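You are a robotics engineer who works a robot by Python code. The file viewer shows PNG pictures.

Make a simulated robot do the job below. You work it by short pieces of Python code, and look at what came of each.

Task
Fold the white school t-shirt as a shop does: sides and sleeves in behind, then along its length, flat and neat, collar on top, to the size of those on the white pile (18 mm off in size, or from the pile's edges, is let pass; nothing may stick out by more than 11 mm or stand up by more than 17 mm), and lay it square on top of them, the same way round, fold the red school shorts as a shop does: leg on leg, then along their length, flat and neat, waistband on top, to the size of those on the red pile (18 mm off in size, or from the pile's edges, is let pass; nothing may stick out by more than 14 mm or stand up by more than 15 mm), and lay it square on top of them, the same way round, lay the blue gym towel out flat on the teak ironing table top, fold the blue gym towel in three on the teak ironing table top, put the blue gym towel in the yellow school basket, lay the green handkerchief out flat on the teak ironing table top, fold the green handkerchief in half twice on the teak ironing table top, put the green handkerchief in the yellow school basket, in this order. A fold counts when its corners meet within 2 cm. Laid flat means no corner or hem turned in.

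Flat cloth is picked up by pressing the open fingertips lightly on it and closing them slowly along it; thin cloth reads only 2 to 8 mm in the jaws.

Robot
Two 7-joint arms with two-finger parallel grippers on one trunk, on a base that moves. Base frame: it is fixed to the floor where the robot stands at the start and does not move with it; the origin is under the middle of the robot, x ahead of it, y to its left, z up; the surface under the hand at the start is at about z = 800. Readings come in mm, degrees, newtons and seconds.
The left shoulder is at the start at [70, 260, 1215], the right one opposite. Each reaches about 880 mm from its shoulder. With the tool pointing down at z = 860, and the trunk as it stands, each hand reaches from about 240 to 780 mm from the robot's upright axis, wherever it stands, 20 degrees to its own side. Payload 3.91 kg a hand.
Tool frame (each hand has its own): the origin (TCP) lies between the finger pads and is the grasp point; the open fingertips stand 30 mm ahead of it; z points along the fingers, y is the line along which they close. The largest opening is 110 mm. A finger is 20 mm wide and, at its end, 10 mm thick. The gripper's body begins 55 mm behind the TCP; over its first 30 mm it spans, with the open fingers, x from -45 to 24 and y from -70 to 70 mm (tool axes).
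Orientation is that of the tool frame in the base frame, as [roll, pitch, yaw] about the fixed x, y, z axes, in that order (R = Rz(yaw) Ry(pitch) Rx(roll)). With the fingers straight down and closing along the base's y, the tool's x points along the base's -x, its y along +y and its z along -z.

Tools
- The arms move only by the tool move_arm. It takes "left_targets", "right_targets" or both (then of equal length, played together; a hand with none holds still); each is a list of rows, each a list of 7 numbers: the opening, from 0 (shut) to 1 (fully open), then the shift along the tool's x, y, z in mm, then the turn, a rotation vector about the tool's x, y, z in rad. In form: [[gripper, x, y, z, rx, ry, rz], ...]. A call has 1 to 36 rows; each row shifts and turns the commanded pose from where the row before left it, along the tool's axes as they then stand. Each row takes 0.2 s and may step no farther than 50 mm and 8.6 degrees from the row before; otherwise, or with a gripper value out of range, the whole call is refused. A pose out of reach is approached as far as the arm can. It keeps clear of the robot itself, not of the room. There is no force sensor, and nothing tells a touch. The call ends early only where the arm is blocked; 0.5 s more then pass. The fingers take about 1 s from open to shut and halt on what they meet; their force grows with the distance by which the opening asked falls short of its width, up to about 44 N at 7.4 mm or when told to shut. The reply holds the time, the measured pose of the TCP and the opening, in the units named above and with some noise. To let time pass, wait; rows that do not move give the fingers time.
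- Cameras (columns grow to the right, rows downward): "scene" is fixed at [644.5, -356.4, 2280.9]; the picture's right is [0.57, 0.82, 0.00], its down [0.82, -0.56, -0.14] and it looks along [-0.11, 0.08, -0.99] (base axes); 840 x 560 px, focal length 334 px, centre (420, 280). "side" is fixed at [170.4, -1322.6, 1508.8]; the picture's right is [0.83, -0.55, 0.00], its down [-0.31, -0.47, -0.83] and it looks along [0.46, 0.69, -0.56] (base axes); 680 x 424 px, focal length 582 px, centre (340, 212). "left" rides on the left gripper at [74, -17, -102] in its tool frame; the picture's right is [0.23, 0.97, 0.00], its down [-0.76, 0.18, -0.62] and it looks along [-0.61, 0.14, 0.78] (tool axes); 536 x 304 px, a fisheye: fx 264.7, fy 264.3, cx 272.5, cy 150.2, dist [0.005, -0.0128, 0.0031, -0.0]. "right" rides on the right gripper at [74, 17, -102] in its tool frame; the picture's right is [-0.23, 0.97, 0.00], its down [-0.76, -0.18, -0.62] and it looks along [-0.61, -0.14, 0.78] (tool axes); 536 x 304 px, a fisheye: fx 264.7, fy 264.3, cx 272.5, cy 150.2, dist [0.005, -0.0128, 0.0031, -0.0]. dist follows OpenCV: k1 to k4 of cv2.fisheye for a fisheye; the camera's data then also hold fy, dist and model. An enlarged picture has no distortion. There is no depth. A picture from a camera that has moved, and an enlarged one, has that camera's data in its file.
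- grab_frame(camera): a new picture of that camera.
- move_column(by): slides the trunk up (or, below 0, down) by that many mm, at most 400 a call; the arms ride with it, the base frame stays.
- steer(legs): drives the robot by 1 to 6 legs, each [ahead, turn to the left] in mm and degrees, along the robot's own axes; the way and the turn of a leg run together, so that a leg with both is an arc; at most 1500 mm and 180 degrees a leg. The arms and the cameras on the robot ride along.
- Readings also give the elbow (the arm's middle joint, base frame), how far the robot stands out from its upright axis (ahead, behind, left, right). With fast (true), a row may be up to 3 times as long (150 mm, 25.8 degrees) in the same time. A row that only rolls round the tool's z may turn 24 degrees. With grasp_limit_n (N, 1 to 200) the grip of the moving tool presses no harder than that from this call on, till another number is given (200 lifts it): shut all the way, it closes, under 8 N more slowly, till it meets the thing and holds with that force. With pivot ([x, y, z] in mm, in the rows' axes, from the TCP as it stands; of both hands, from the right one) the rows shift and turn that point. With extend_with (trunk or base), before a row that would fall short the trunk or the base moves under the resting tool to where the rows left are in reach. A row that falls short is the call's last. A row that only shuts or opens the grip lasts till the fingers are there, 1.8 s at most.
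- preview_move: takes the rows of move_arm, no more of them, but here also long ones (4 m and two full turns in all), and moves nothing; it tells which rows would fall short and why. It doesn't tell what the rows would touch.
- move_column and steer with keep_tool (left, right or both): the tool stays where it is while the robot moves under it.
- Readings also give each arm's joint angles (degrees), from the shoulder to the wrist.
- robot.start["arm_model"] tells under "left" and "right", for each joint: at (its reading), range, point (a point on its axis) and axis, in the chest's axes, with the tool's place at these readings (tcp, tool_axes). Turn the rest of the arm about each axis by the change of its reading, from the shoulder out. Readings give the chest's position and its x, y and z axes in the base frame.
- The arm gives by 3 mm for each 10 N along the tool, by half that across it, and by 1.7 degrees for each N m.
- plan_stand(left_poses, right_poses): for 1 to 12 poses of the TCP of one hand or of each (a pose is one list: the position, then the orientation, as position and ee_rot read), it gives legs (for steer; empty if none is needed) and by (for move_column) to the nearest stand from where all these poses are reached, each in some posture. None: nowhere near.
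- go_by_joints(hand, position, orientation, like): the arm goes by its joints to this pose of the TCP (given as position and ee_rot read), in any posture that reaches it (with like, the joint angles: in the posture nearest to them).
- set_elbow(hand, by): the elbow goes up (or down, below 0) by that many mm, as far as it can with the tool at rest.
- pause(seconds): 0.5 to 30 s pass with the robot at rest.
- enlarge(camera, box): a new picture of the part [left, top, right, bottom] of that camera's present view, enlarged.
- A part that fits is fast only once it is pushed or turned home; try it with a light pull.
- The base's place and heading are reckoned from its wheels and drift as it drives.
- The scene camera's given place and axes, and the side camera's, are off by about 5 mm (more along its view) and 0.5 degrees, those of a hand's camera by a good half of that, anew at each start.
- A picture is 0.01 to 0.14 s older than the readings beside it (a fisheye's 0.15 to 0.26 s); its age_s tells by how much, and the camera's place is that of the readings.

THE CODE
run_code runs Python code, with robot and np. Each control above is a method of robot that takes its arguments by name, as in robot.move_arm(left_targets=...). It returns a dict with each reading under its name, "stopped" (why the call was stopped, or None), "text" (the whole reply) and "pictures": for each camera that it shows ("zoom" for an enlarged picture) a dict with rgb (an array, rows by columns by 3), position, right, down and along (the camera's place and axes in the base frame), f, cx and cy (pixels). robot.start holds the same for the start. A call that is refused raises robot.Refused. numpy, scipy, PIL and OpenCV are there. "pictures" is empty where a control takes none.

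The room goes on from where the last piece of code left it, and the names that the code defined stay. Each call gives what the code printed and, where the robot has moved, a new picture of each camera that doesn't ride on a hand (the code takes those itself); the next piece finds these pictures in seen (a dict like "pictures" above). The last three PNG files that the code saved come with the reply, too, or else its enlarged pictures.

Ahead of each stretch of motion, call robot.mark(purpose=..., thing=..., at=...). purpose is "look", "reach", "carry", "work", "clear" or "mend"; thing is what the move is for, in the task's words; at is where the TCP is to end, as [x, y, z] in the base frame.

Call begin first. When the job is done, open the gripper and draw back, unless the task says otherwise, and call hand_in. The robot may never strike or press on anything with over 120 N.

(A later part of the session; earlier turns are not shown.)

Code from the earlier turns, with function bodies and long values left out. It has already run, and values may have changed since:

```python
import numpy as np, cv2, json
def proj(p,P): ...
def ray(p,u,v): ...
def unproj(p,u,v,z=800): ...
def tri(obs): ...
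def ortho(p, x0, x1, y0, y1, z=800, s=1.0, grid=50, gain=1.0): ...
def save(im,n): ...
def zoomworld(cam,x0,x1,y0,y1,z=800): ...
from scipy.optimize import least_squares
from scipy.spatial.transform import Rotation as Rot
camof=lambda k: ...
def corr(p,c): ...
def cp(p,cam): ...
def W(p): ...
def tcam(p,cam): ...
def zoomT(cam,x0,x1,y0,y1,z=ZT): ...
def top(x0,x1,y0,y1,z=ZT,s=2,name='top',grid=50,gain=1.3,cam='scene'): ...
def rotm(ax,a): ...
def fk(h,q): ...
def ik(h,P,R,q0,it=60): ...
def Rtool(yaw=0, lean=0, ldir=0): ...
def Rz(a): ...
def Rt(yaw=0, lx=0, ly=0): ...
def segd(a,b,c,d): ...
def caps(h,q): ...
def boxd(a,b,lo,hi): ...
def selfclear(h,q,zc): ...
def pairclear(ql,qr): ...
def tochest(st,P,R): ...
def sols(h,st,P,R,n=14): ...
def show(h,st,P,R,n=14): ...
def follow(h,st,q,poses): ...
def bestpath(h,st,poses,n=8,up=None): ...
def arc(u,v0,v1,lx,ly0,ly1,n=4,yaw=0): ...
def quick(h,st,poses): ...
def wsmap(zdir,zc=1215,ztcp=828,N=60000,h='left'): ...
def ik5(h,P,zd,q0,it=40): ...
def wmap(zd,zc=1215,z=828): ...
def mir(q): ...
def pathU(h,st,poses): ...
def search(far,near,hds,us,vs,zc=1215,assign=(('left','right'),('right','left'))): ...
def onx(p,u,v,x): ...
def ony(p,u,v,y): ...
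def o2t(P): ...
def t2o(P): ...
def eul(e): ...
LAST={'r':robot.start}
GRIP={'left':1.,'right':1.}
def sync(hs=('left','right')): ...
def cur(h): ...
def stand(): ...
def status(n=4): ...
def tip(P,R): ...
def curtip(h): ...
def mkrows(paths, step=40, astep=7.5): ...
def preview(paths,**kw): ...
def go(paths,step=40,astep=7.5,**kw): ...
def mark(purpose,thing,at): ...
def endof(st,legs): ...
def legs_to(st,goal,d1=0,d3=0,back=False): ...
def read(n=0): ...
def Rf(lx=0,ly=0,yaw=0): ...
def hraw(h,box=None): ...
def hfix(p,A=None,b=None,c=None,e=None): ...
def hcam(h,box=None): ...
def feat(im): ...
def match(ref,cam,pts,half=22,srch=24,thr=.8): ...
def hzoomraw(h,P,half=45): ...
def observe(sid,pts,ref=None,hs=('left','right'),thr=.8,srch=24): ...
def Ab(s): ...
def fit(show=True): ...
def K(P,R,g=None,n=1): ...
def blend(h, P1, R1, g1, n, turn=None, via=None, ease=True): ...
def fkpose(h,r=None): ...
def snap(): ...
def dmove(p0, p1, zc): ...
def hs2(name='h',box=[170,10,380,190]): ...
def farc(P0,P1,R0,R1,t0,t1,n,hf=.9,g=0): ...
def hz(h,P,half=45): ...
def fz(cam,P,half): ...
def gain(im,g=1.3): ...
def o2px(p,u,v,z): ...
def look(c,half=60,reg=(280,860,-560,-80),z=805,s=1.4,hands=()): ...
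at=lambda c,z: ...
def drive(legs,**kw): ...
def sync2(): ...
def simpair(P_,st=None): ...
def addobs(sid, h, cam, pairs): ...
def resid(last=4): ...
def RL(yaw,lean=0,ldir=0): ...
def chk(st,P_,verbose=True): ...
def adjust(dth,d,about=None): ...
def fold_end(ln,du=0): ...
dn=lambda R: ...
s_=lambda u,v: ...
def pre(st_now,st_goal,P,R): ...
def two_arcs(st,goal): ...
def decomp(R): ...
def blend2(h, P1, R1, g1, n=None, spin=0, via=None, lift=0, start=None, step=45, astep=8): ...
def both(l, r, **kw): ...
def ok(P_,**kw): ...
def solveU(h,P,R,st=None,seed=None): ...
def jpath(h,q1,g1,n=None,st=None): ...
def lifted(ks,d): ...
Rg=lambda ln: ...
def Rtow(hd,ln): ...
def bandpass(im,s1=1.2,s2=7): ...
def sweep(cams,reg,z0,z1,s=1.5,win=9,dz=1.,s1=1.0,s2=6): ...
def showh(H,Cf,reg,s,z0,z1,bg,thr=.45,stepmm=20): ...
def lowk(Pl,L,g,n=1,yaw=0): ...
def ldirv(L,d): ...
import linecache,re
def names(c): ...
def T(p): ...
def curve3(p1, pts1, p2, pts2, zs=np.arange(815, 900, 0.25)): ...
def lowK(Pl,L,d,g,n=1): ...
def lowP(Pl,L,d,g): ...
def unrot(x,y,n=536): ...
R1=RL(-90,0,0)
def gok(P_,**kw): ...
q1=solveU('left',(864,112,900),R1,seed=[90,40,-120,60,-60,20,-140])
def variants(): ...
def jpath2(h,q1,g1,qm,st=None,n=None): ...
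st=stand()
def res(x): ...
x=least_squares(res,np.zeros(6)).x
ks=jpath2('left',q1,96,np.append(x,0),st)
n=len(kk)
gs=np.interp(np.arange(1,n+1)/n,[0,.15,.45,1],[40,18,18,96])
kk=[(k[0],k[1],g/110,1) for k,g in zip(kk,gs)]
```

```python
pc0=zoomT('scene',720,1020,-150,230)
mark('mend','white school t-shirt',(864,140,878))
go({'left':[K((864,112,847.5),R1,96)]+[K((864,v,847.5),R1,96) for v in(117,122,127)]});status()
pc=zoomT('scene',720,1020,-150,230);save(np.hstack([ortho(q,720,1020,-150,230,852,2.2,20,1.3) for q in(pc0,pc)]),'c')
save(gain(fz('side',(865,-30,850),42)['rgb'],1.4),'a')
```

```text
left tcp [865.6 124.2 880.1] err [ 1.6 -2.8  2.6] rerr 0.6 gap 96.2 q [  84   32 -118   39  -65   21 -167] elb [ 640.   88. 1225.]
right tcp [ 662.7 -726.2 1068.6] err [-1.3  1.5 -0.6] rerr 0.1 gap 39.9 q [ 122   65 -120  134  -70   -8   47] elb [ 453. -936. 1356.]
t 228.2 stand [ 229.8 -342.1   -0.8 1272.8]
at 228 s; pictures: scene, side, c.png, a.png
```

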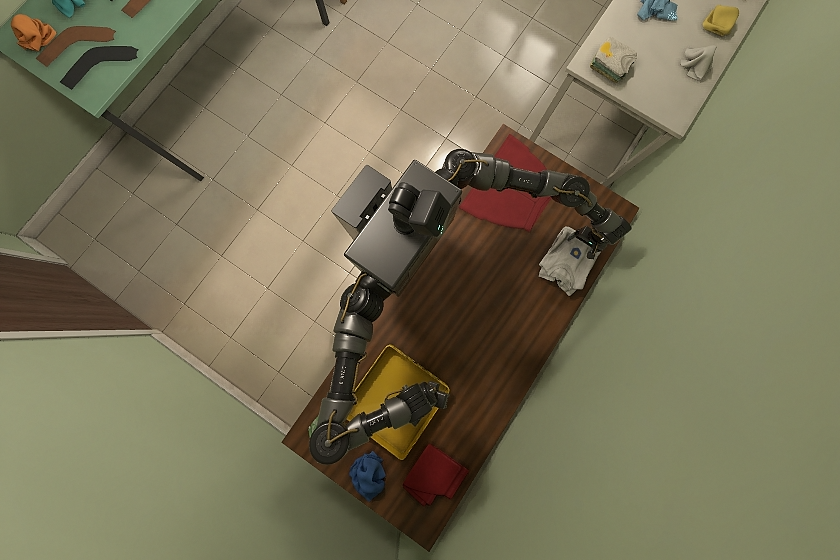

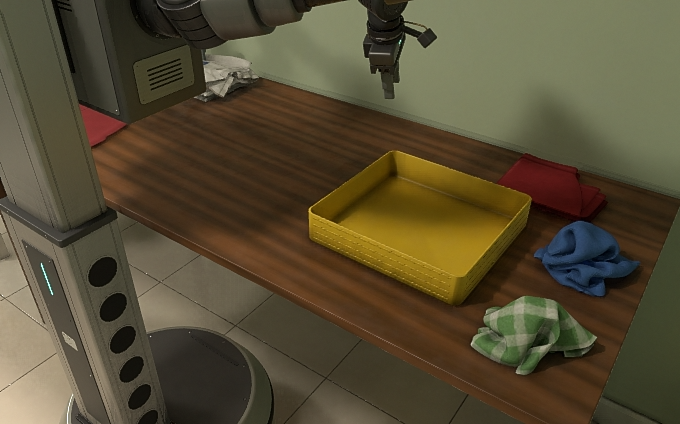

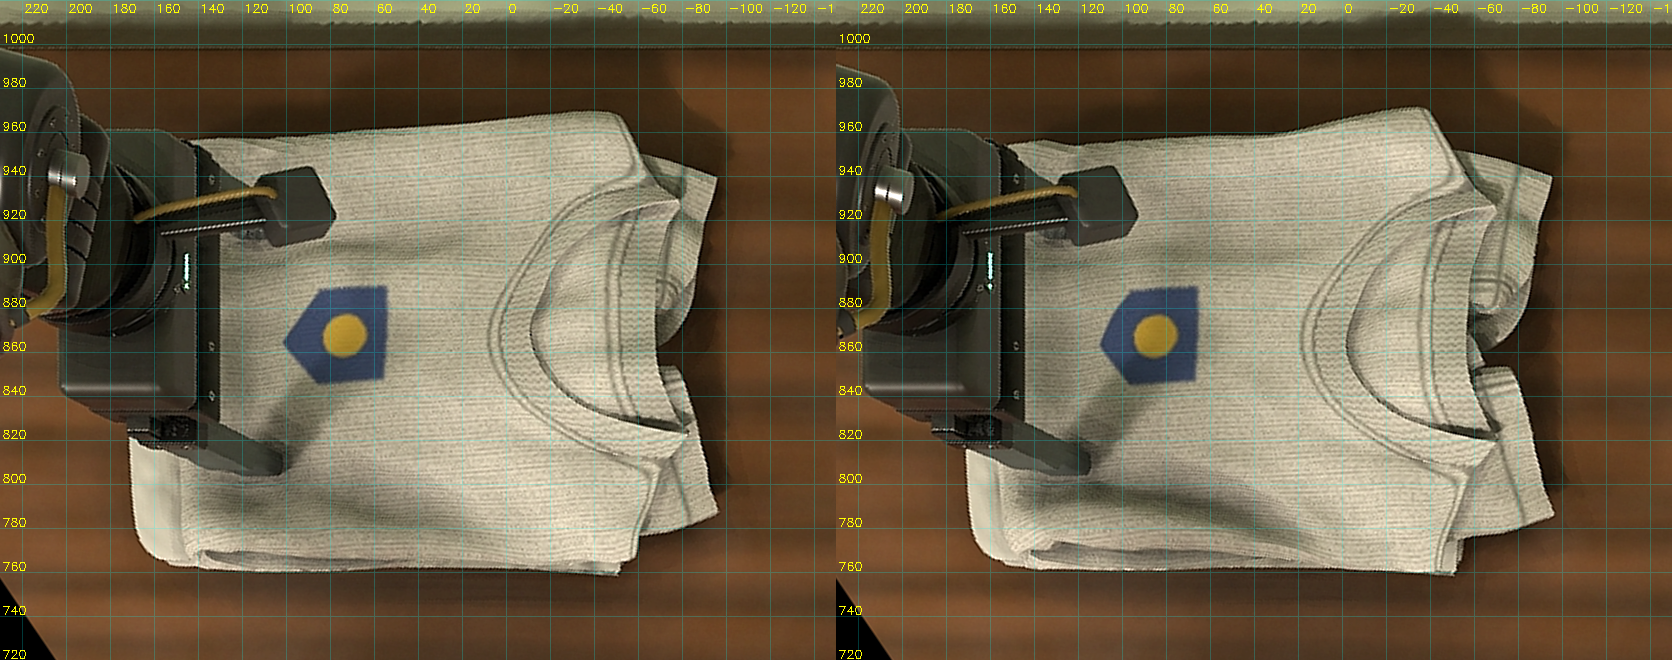

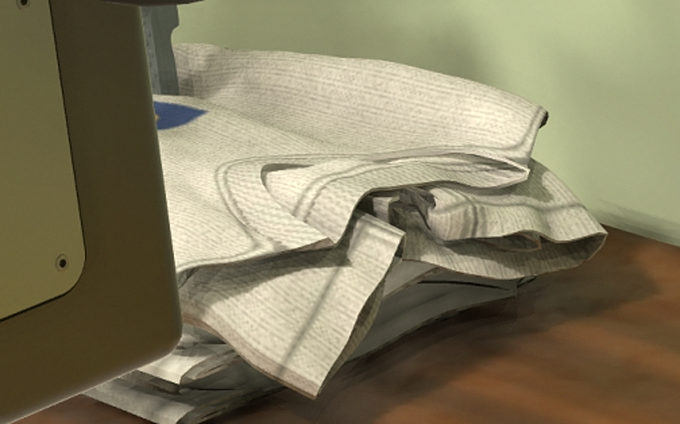

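```python
pc0=pc
mark('work','white school t-shirt',(864,96,878))
go({'left':[K((864,v,847.5),R1,96) for v in(120,113,106,100,95)]});status()
pc=zoomT('scene',720,1020,-150,230);save(np.hstack([ortho(q,720,1020,-150,230,852,2.2,20,1.3) for q in(pc0,pc)]),'c')
save(gain(fz('side',(865,-30,850),42)['rgb'],1.4),'a');save(gain(hcam('left',[130,0,410,200])['rgb'],1.2),'b')
```

```text
left tcp [864.5  97.3 880.1] err [0.5 2.3 2.6] rerr 0.4 gap 96.2 q [  84   32 -115   45  -66   16 -162] elb [ 637.   92. 1226.]
right tcp [ 662.4 -725.8 1070.6] err [-1.6  1.8  1.4] rerr 0.0 gap 39.9 q [ 122   65 -120  134  -70   -8   47] elb [ 455. -937. 1354.]
t 229.7 stand [ 229.6 -341.3   -0.8 1272.7]
at 230 s; pictures: scene, side, c.png, a.png, b.png
```

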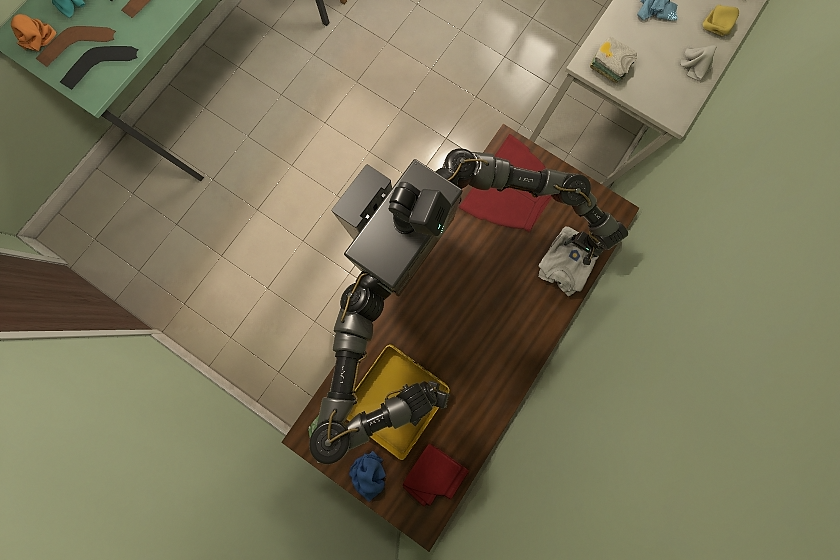

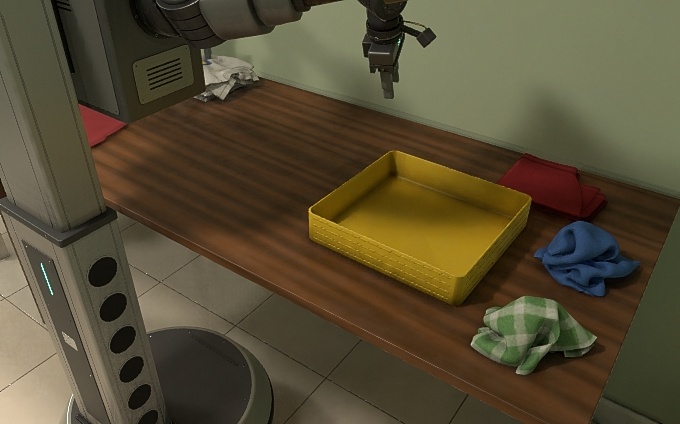

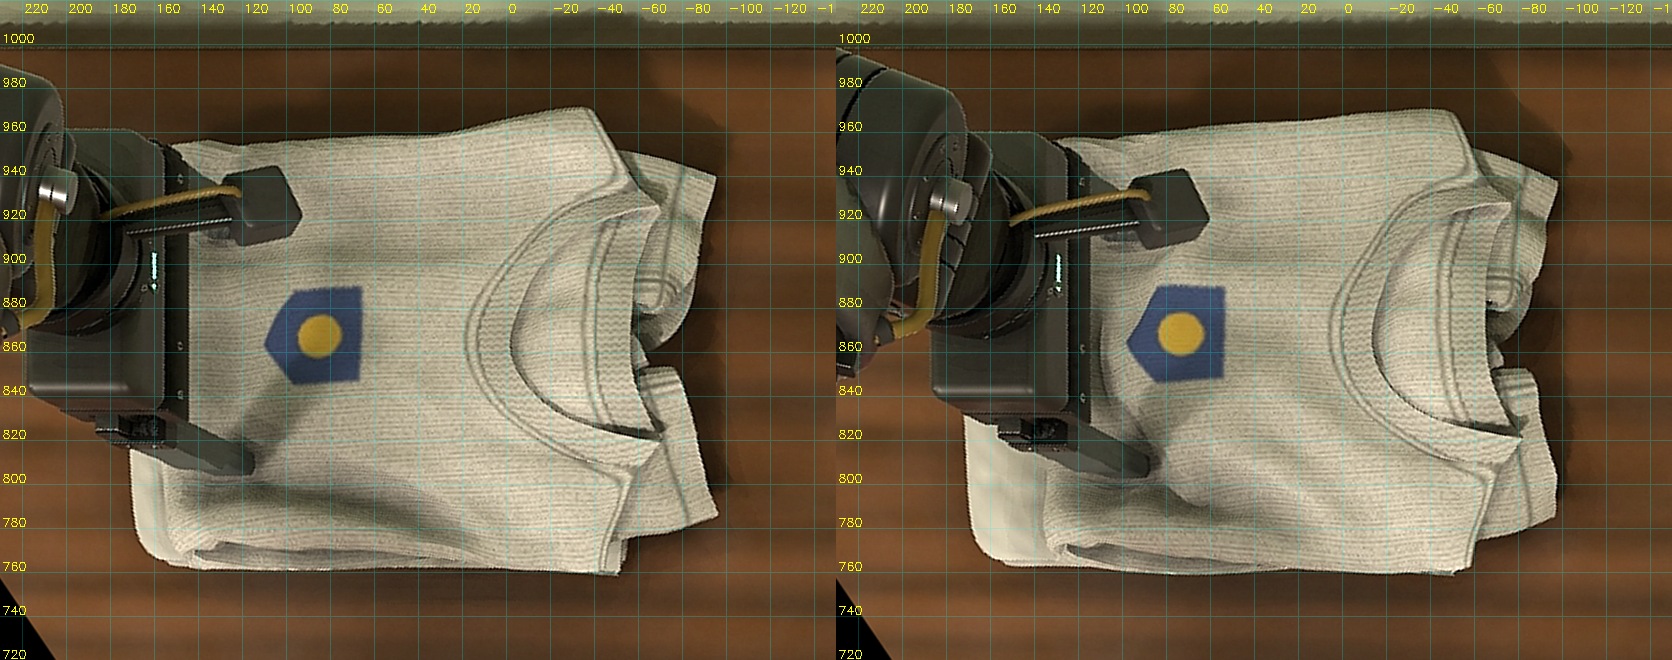

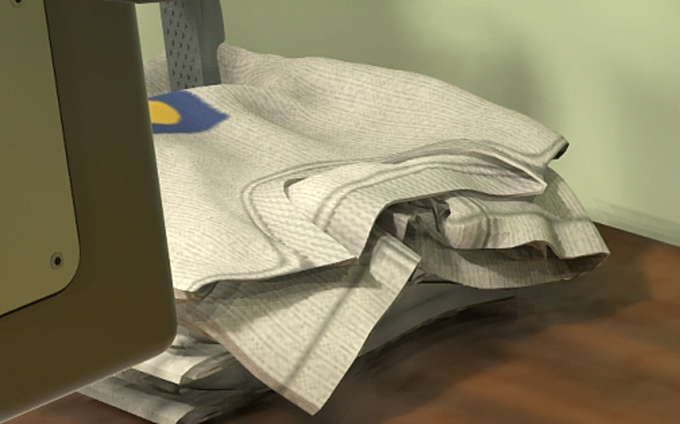

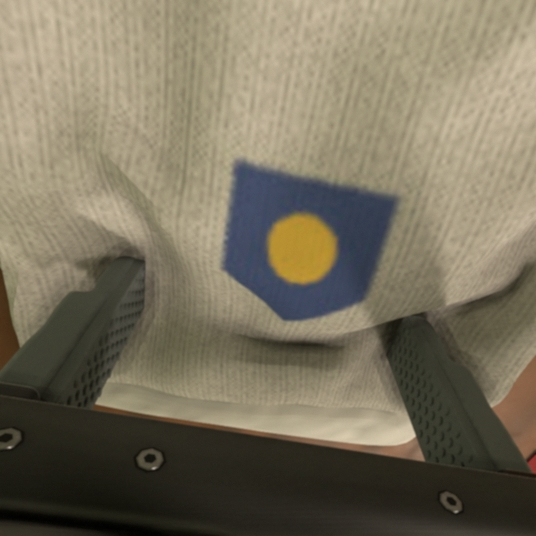

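```python
pc0=pc
mark('work','white school t-shirt',(864,-12,878))
gok({'left':[K((864,96,860),R1,96),K((864,90,880),R1,98),K((865,55,888),R1,100),K((866,16,882),R1,102),K((866,6,864),R1,102),K((866,5,849),R1,102)]+[K((866,v,847.5),R1,102) for v in(4,-1,-6,-11)]});status()
pc=zoomT('scene',720,1020,-150,230);save(np.hstack([ortho(q,720,1020,-150,230,852,2.2,20,1.3) for q in(pc0,pc)]),'c')
save(gain(fz('side',(865,-30,850),42)['rgb'],1.4),'a');save(gain(hcam('left',[130,0,410,200])['rgb'],1.2),'b')
```

```text
left tcp [868.7  -9.6 879.9] err [2.7 1.4 2.4] rerr 0.4 gap 101.5 q [  85   26 -114   55  -66   11 -147] elb [ 657.   50. 1231.]
right tcp [ 662.5 -725.7 1070.5] err [-1.6  2.   1.3] rerr 0.0 gap 39.9 q [ 122   65 -120  134  -69   -8   46] elb [ 454. -938. 1356.]
t 232.3 stand [ 229.8 -341.8   -0.8 1275.8]
at 234 s; pictures: scene, side, c.png, a.png, b.png
```

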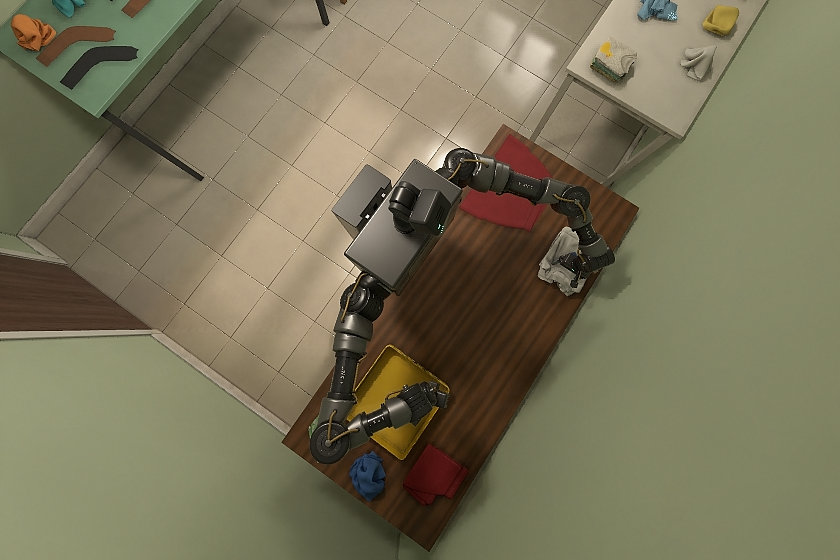

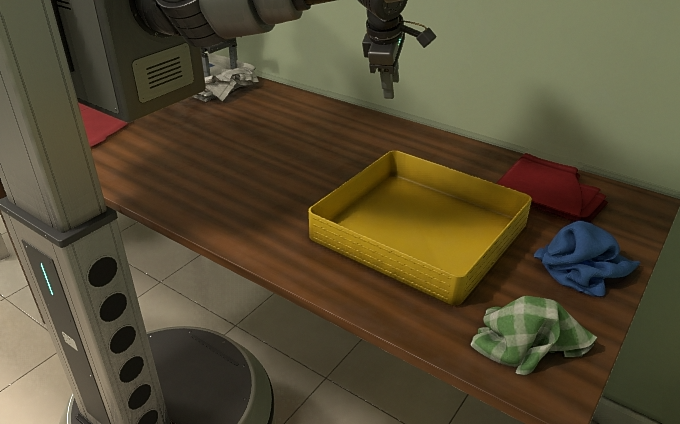

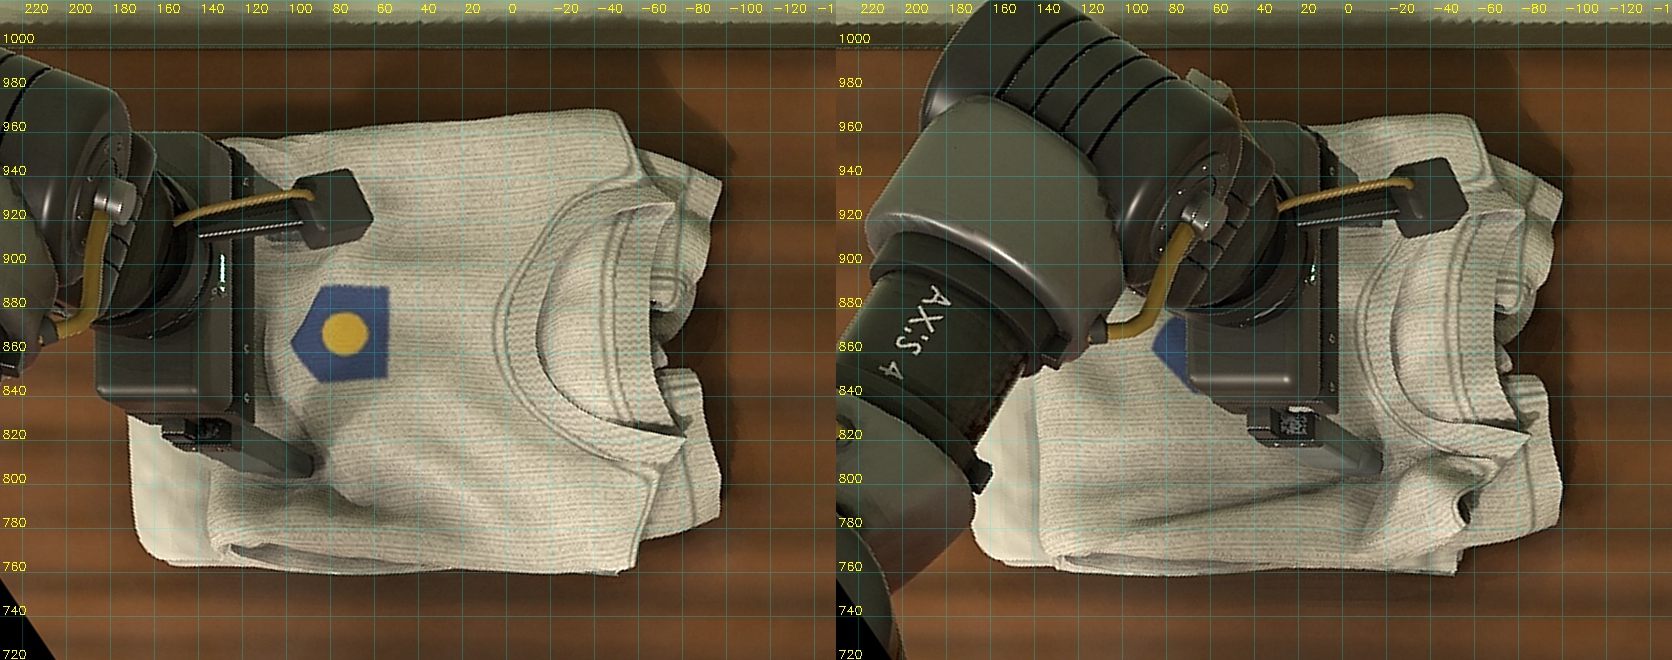

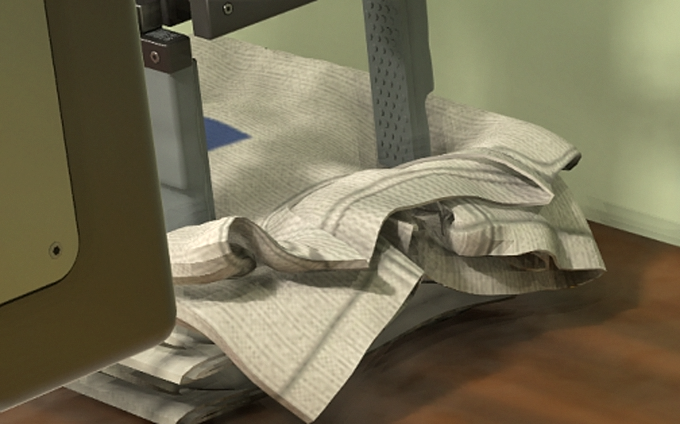

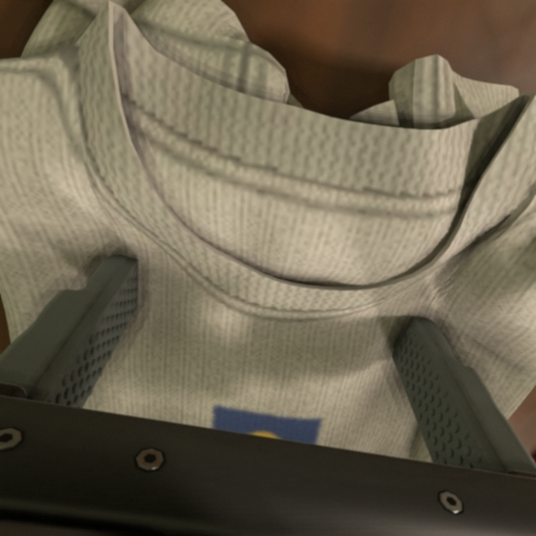

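```python
pc0=pc
mark('mend','white school t-shirt',(864,90,930))
gok({'left':[K((866,-9,858),R1,102),K((866,-6,880),R1,102),K((865,25,900),R1,100),K((864,60,906),R1,98),K((864,88,902),R1,96)]});status()
pc=zoomT('scene',720,1020,-150,230);save(ortho(pc,720,1020,-150,230,852,3,20,1.3),'c')
save(gain(fz('side',(865,-30,850),42)['rgb'],1.4),'a');save(gain(hcam('left')['rgb'],1.2),'b')
```

```text
left tcp [865.9  90.1 930.8] err [ 1.9  2.1 -1.2] rerr 0.3 gap 96.2 q [  91   34 -118   53  -69   17 -158] elb [ 635.  101. 1267.]
right tcp [ 663.6 -726.  1069.3] err [-0.5  1.7  0.1] rerr 0.0 gap 39.9 q [ 122   65 -120  134  -69   -8   46] elb [ 454. -938. 1356.]
t 235.9 stand [ 231.6 -341.    -0.8 1275.3]
at 236 s; pictures: scene, side, c.png, a.png, b.png
```

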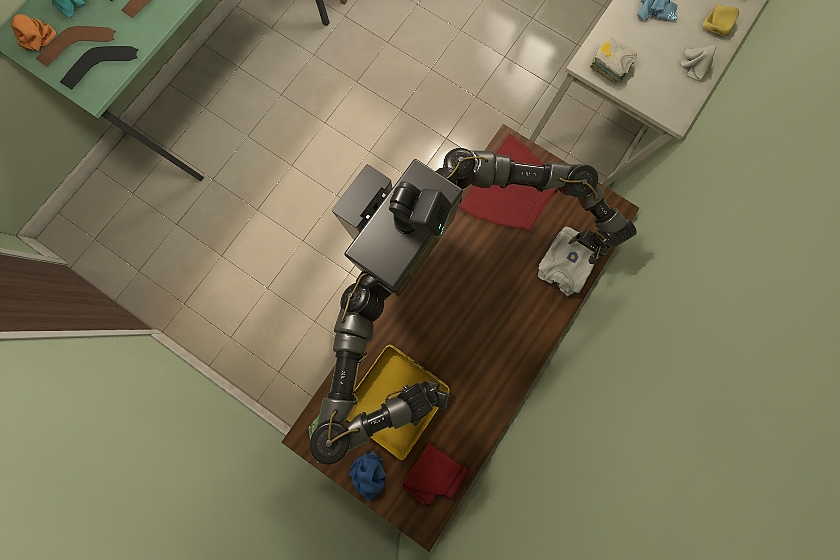

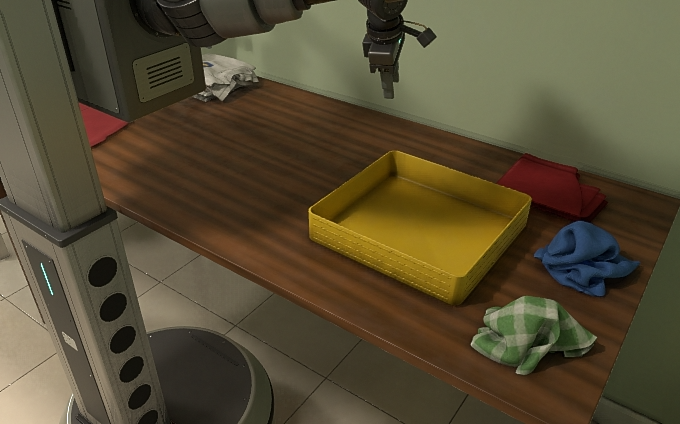

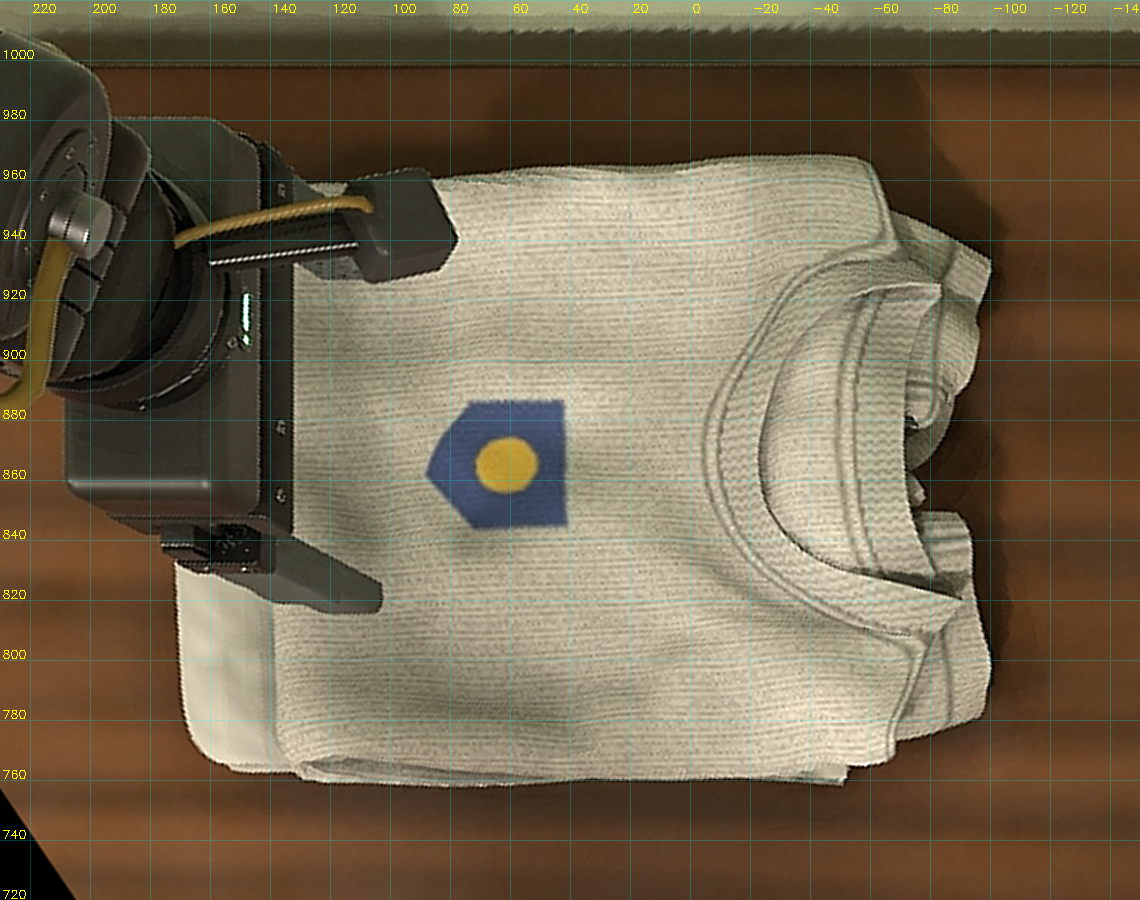

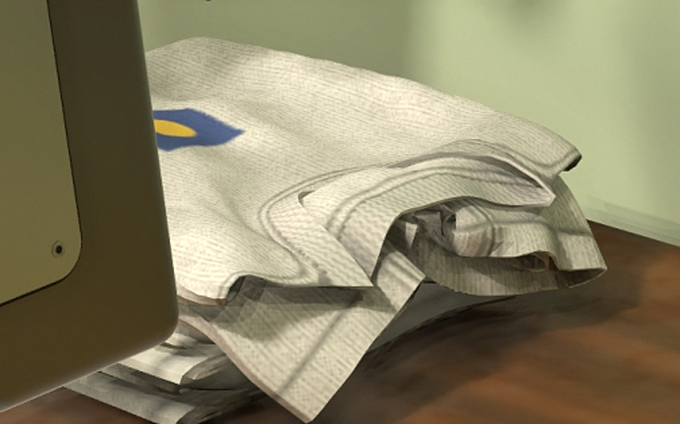

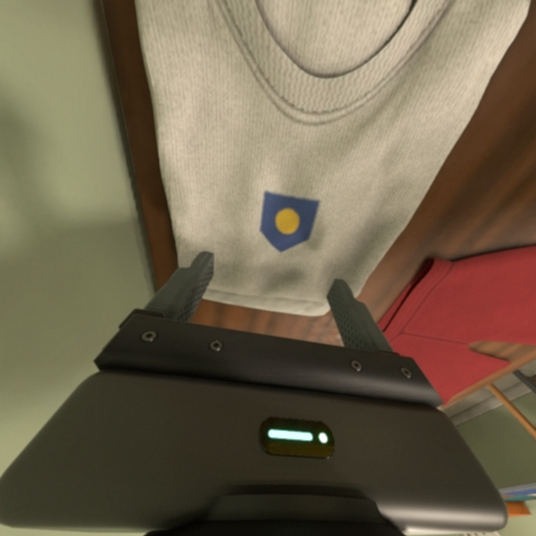

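```python
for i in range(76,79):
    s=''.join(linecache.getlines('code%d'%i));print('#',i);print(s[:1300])
ph=hcam('left');save(ortho(ph,740,990,90,210,850,4,20,1.2),'a')
```

```text
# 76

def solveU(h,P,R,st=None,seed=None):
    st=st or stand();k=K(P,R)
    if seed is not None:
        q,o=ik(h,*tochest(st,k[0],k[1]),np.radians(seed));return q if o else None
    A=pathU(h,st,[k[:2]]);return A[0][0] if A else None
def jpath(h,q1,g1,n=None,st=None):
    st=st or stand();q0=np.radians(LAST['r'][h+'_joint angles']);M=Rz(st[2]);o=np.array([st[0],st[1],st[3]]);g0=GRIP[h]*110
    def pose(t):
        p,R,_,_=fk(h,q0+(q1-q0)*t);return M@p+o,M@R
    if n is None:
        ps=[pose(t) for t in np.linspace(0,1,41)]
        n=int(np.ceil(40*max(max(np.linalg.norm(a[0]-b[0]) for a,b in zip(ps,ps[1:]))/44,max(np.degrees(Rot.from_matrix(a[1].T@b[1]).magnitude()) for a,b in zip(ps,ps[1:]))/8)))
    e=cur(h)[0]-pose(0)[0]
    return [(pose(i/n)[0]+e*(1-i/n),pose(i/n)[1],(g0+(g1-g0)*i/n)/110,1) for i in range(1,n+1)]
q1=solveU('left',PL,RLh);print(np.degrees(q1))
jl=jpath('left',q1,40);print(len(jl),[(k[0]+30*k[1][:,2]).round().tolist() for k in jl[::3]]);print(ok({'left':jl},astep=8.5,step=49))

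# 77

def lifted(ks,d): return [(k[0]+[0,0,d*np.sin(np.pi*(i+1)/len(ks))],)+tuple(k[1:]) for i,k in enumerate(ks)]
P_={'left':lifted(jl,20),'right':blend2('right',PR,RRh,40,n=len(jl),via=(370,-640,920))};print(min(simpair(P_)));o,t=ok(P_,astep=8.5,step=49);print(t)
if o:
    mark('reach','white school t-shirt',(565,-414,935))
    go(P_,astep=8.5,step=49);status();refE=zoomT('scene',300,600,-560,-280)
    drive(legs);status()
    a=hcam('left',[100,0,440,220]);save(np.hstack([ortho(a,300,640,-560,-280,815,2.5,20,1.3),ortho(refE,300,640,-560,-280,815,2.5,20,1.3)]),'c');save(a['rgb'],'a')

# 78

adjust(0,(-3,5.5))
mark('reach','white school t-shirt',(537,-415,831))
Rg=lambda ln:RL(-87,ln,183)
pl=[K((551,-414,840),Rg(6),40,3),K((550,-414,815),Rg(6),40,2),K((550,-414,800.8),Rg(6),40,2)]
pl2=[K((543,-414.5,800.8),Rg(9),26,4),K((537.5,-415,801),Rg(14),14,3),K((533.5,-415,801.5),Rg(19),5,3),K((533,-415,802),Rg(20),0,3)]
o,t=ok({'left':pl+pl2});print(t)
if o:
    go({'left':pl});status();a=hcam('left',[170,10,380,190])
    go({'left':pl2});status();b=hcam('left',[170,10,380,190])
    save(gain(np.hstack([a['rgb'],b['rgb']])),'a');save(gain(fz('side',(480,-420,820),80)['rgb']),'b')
at 236 s; pictures: a.png
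```

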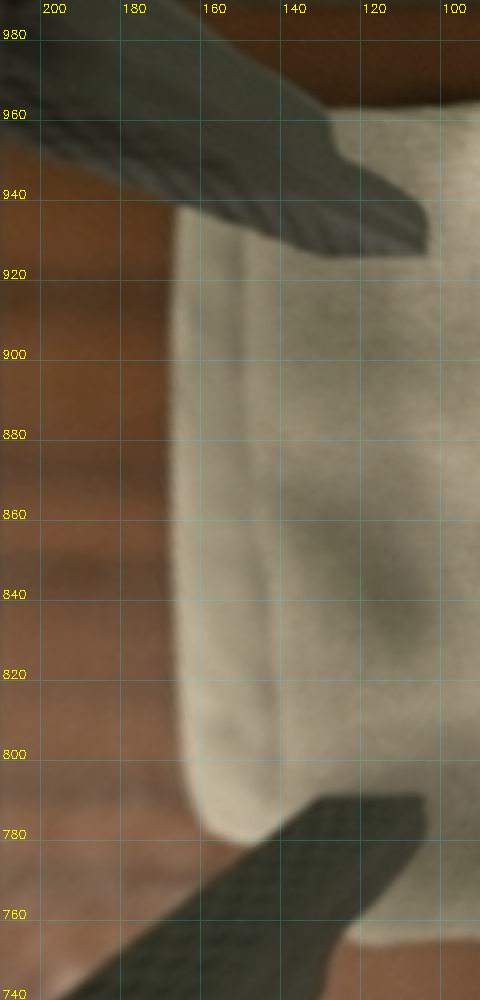

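```python
mark('reach','white school t-shirt',(865,118,872))
ks=blend2('left',(865,130,880),Rtow(90,12),42)+[K((865,130.5,858),Rtow(90,12),42),K((865,130.5,842),Rtow(90,12),42)]
pl2=[K((865,123,841.5),Rtow(90,14),27,4),K((865,117,841.5),Rtow(90,17),14,3),K((865,113,842),Rtow(90,20),5,3),K((865,112.5,843),Rtow(90,20),0,3)]
print(ok({'left':ks+pl2+[K((865,148,852),Rtow(90,20),0)]}))
gok({'left':ks});status();a=hcam('left',[150,10,390,190])
save(gain(a['rgb'],1.2),'a')
```

```text
(True, 'every row is in reach')
left tcp [865.5 135.1 872.6] err [ 0.5 -1.6  1.3] rerr 0.2 gap 42.1 q [  80   27 -130   20  -60   48  -82] elb [ 647.   60. 1191.]
right tcp [ 663.1 -726.9 1069.9] err [-1.   0.8  0.7] rerr 0.0 gap 39.9 q [ 122   65 -120  134  -70   -8   47] elb [ 456. -938. 1356.]
t 239.4 stand [ 229.5 -342.6   -0.8 1272.3]
at 239 s; pictures: scene, side, a.png
```

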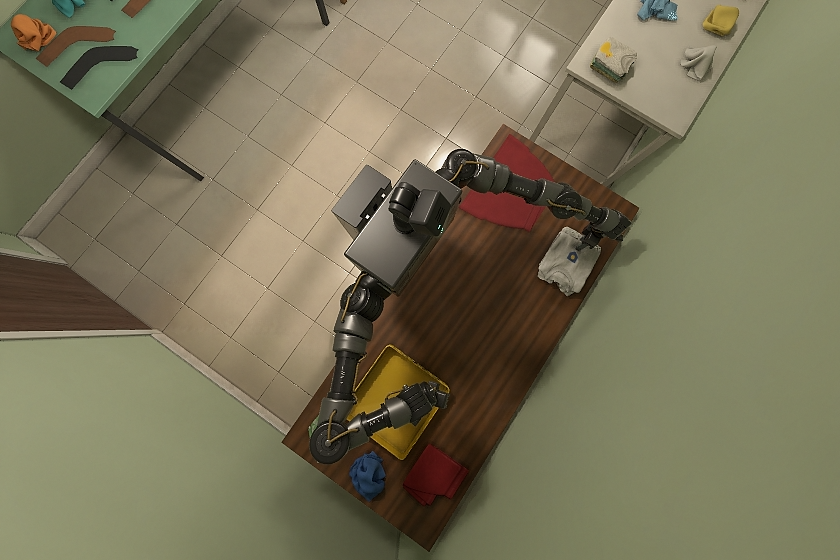

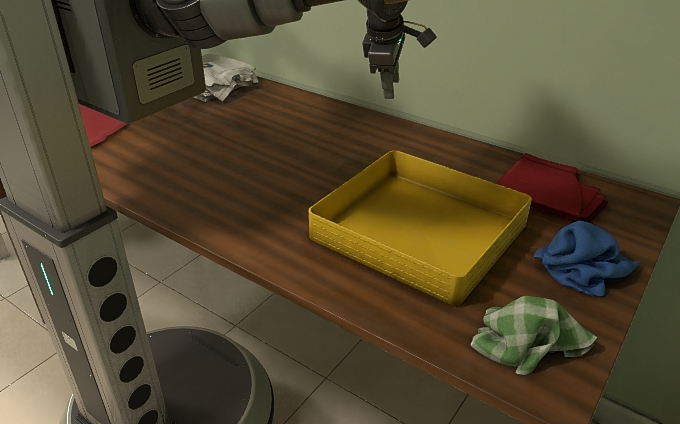

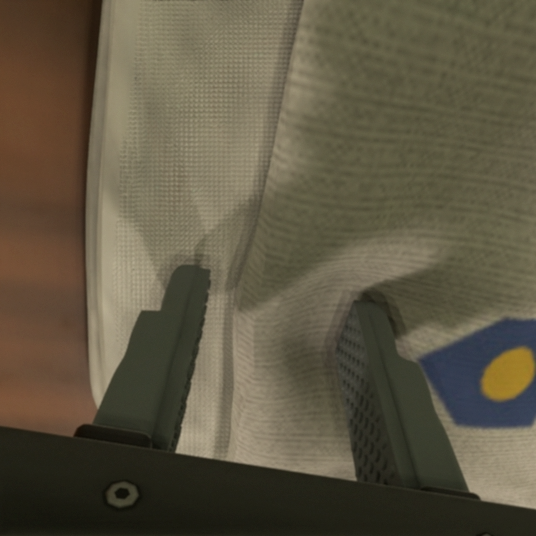

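```python
pc0=zoomT('scene',720,1020,-150,230)
pl2=[K((865,126,840),Rtow(90,13),34,2),K((865,122,840),Rtow(90,15),26,2),K((865,116.5,840),Rtow(90,18),14,3),K((865,112.5,841),Rtow(90,20),5,3),K((865,112,842),Rtow(90,20),0,3)]
gok({'left':pl2});status();a=hcam('left',[150,10,390,190])
mark('carry','white school t-shirt',(865,158,880))
gok({'left':[K((865,116,848),Rtow(90,20),0),K((865,124,851),Rtow(90,20),0),K((865,132,852),Rtow(90,20),0)]});status()
save(gain(np.hstack([a['rgb'],hcam('left',[150,10,390,190])['rgb']]),1.2),'b')
pc=zoomT('scene',720,1020,-150,230);save(np.hstack([ortho(q,720,1020,-150,230,852,2.2,20,1.3) for q in(pc0,pc)]),'c')
save(gain(fz('side',(865,-30,850),42)['rgb'],1.4),'a')
```

```text
left tcp [866.7 123.8 874.4] err [1.7 1.6 4.2] rerr 0.3 gap 4.1 q [  79   28 -133   20  -52   59  -77] elb [ 641.   68. 1186.]
right tcp [ 662.6 -726.7 1070.3] err [-1.4  1.   1.1] rerr 0.0 gap 39.9 q [ 122   65 -120  134  -70   -8   47] elb [ 456. -938. 1356.]
t 242.3 stand [ 229.6 -342.9   -0.8 1272.7]
left tcp [865.6 142.7 880.4] err [0.6 0.4 0.2] rerr 0.4 gap 4.1 q [  80   29 -138   19  -48   63  -74] elb [ 639.   77. 1189.]
right tcp [ 663.6 -726.6 1070.2] err [-0.5  1.   1. ] rerr 0.1 gap 39.9 q [ 122   65 -120  134  -70   -8   47] elb [ 457. -936. 1354.]
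t 243.4 stand [ 231.5 -342.6   -0.8 1273.1]
at 244 s; pictures: scene, side, b.png, c.png, a.png
```

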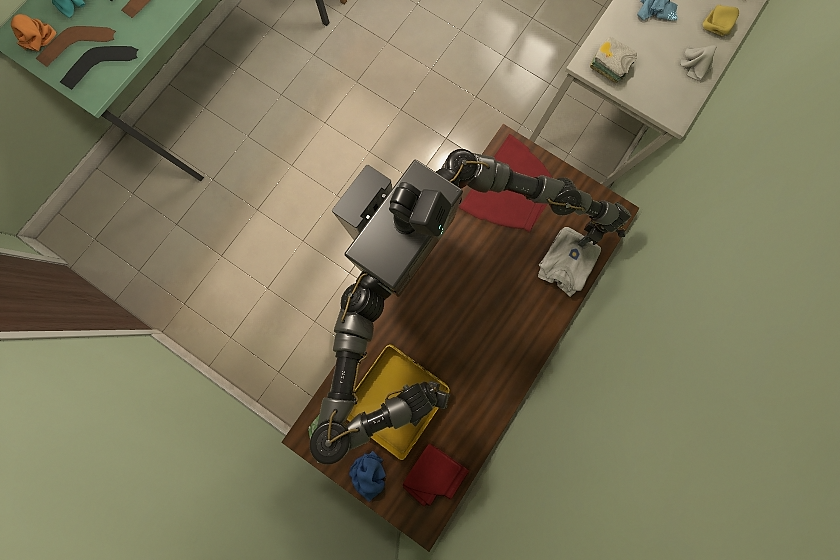

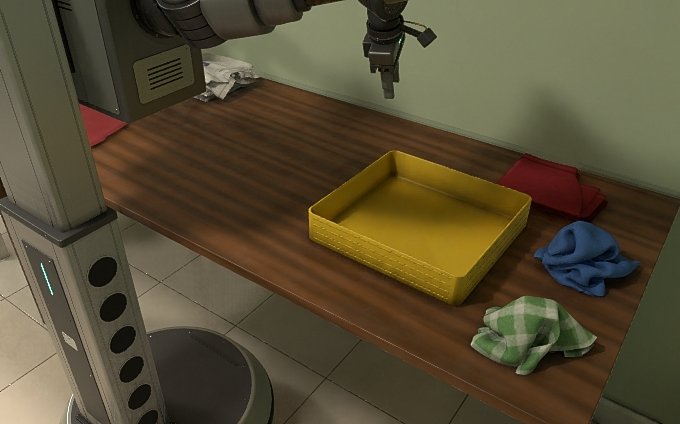

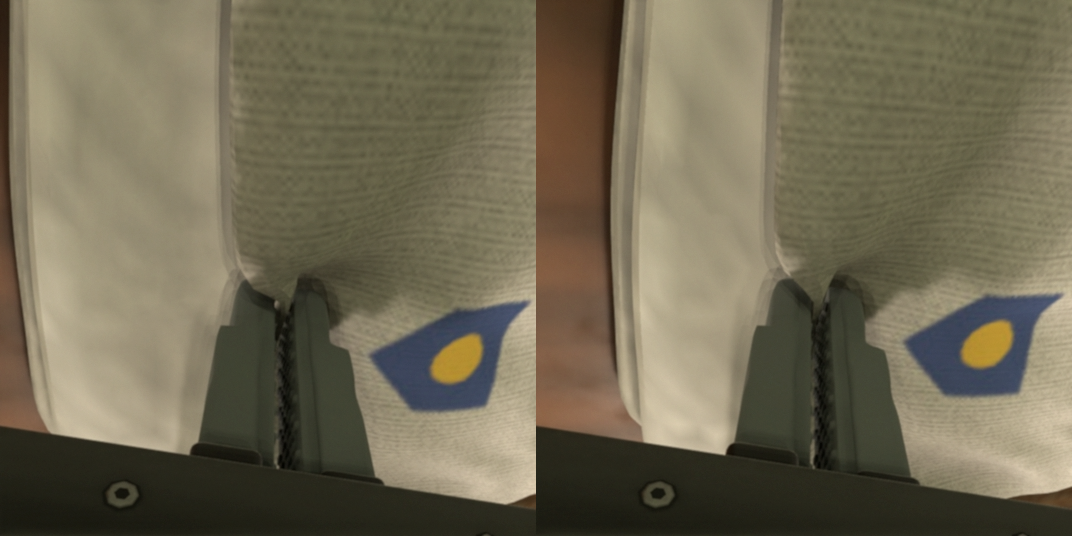

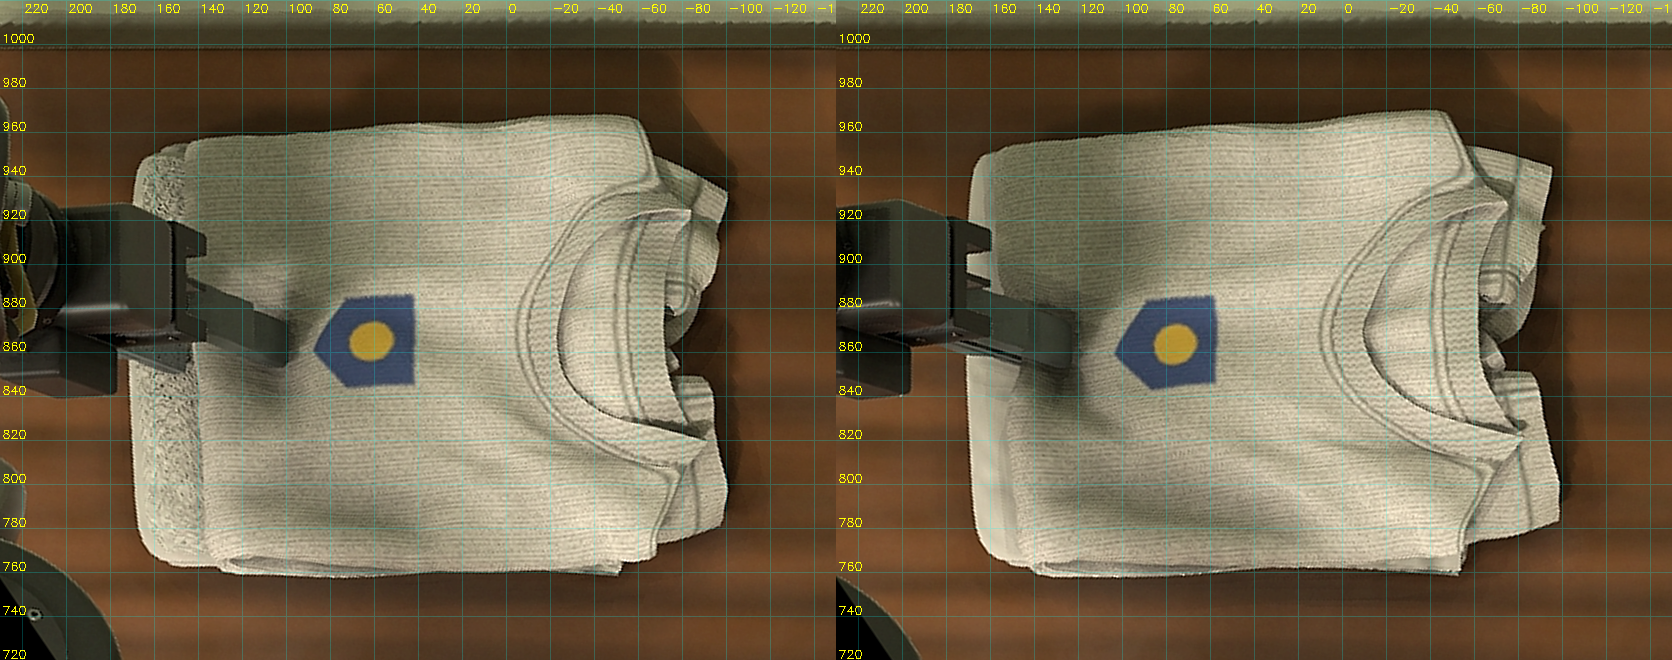

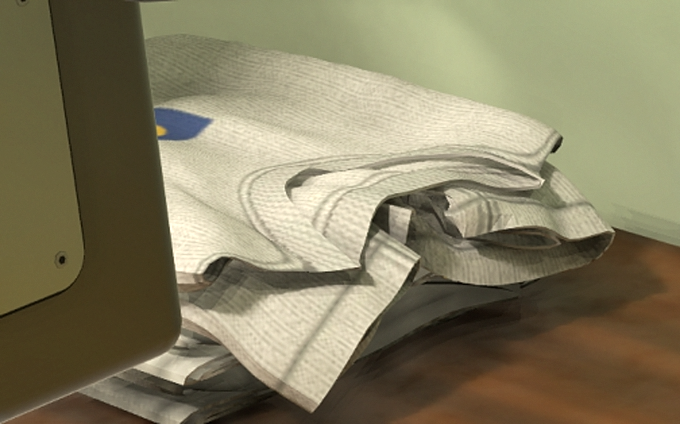

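```python
pc0=pc
gok({'left':[K((865,v,852),Rtow(90,18),0) for v in(139,146,153)]});status()
pc=zoomT('scene',720,1020,-150,230);save(np.hstack([ortho(q,720,1020,-150,230,850,2.2,20,1.3) for q in(pc0,pc)]),'c')
save(gain(fz('side',(865,-30,850),42)['rgb'],1.4),'a')
```

```text
left tcp [866.7 163.9 881.2] err [1.7 1.6 0.7] rerr 0.3 gap 4.1 q [  79   29 -144   17  -41   67  -69] elb [ 635.   80. 1181.]
right tcp [ 663.7 -726.5 1070. ] err [-0.4  1.1  0.8] rerr 0.0 gap 39.9 q [ 122   65 -120  134  -70   -8   47] elb [ 455. -937. 1354.]
t 245.1 stand [ 231.3 -342.6   -0.8 1273.1]
at 245 s; pictures: scene, side, c.png, a.png
```

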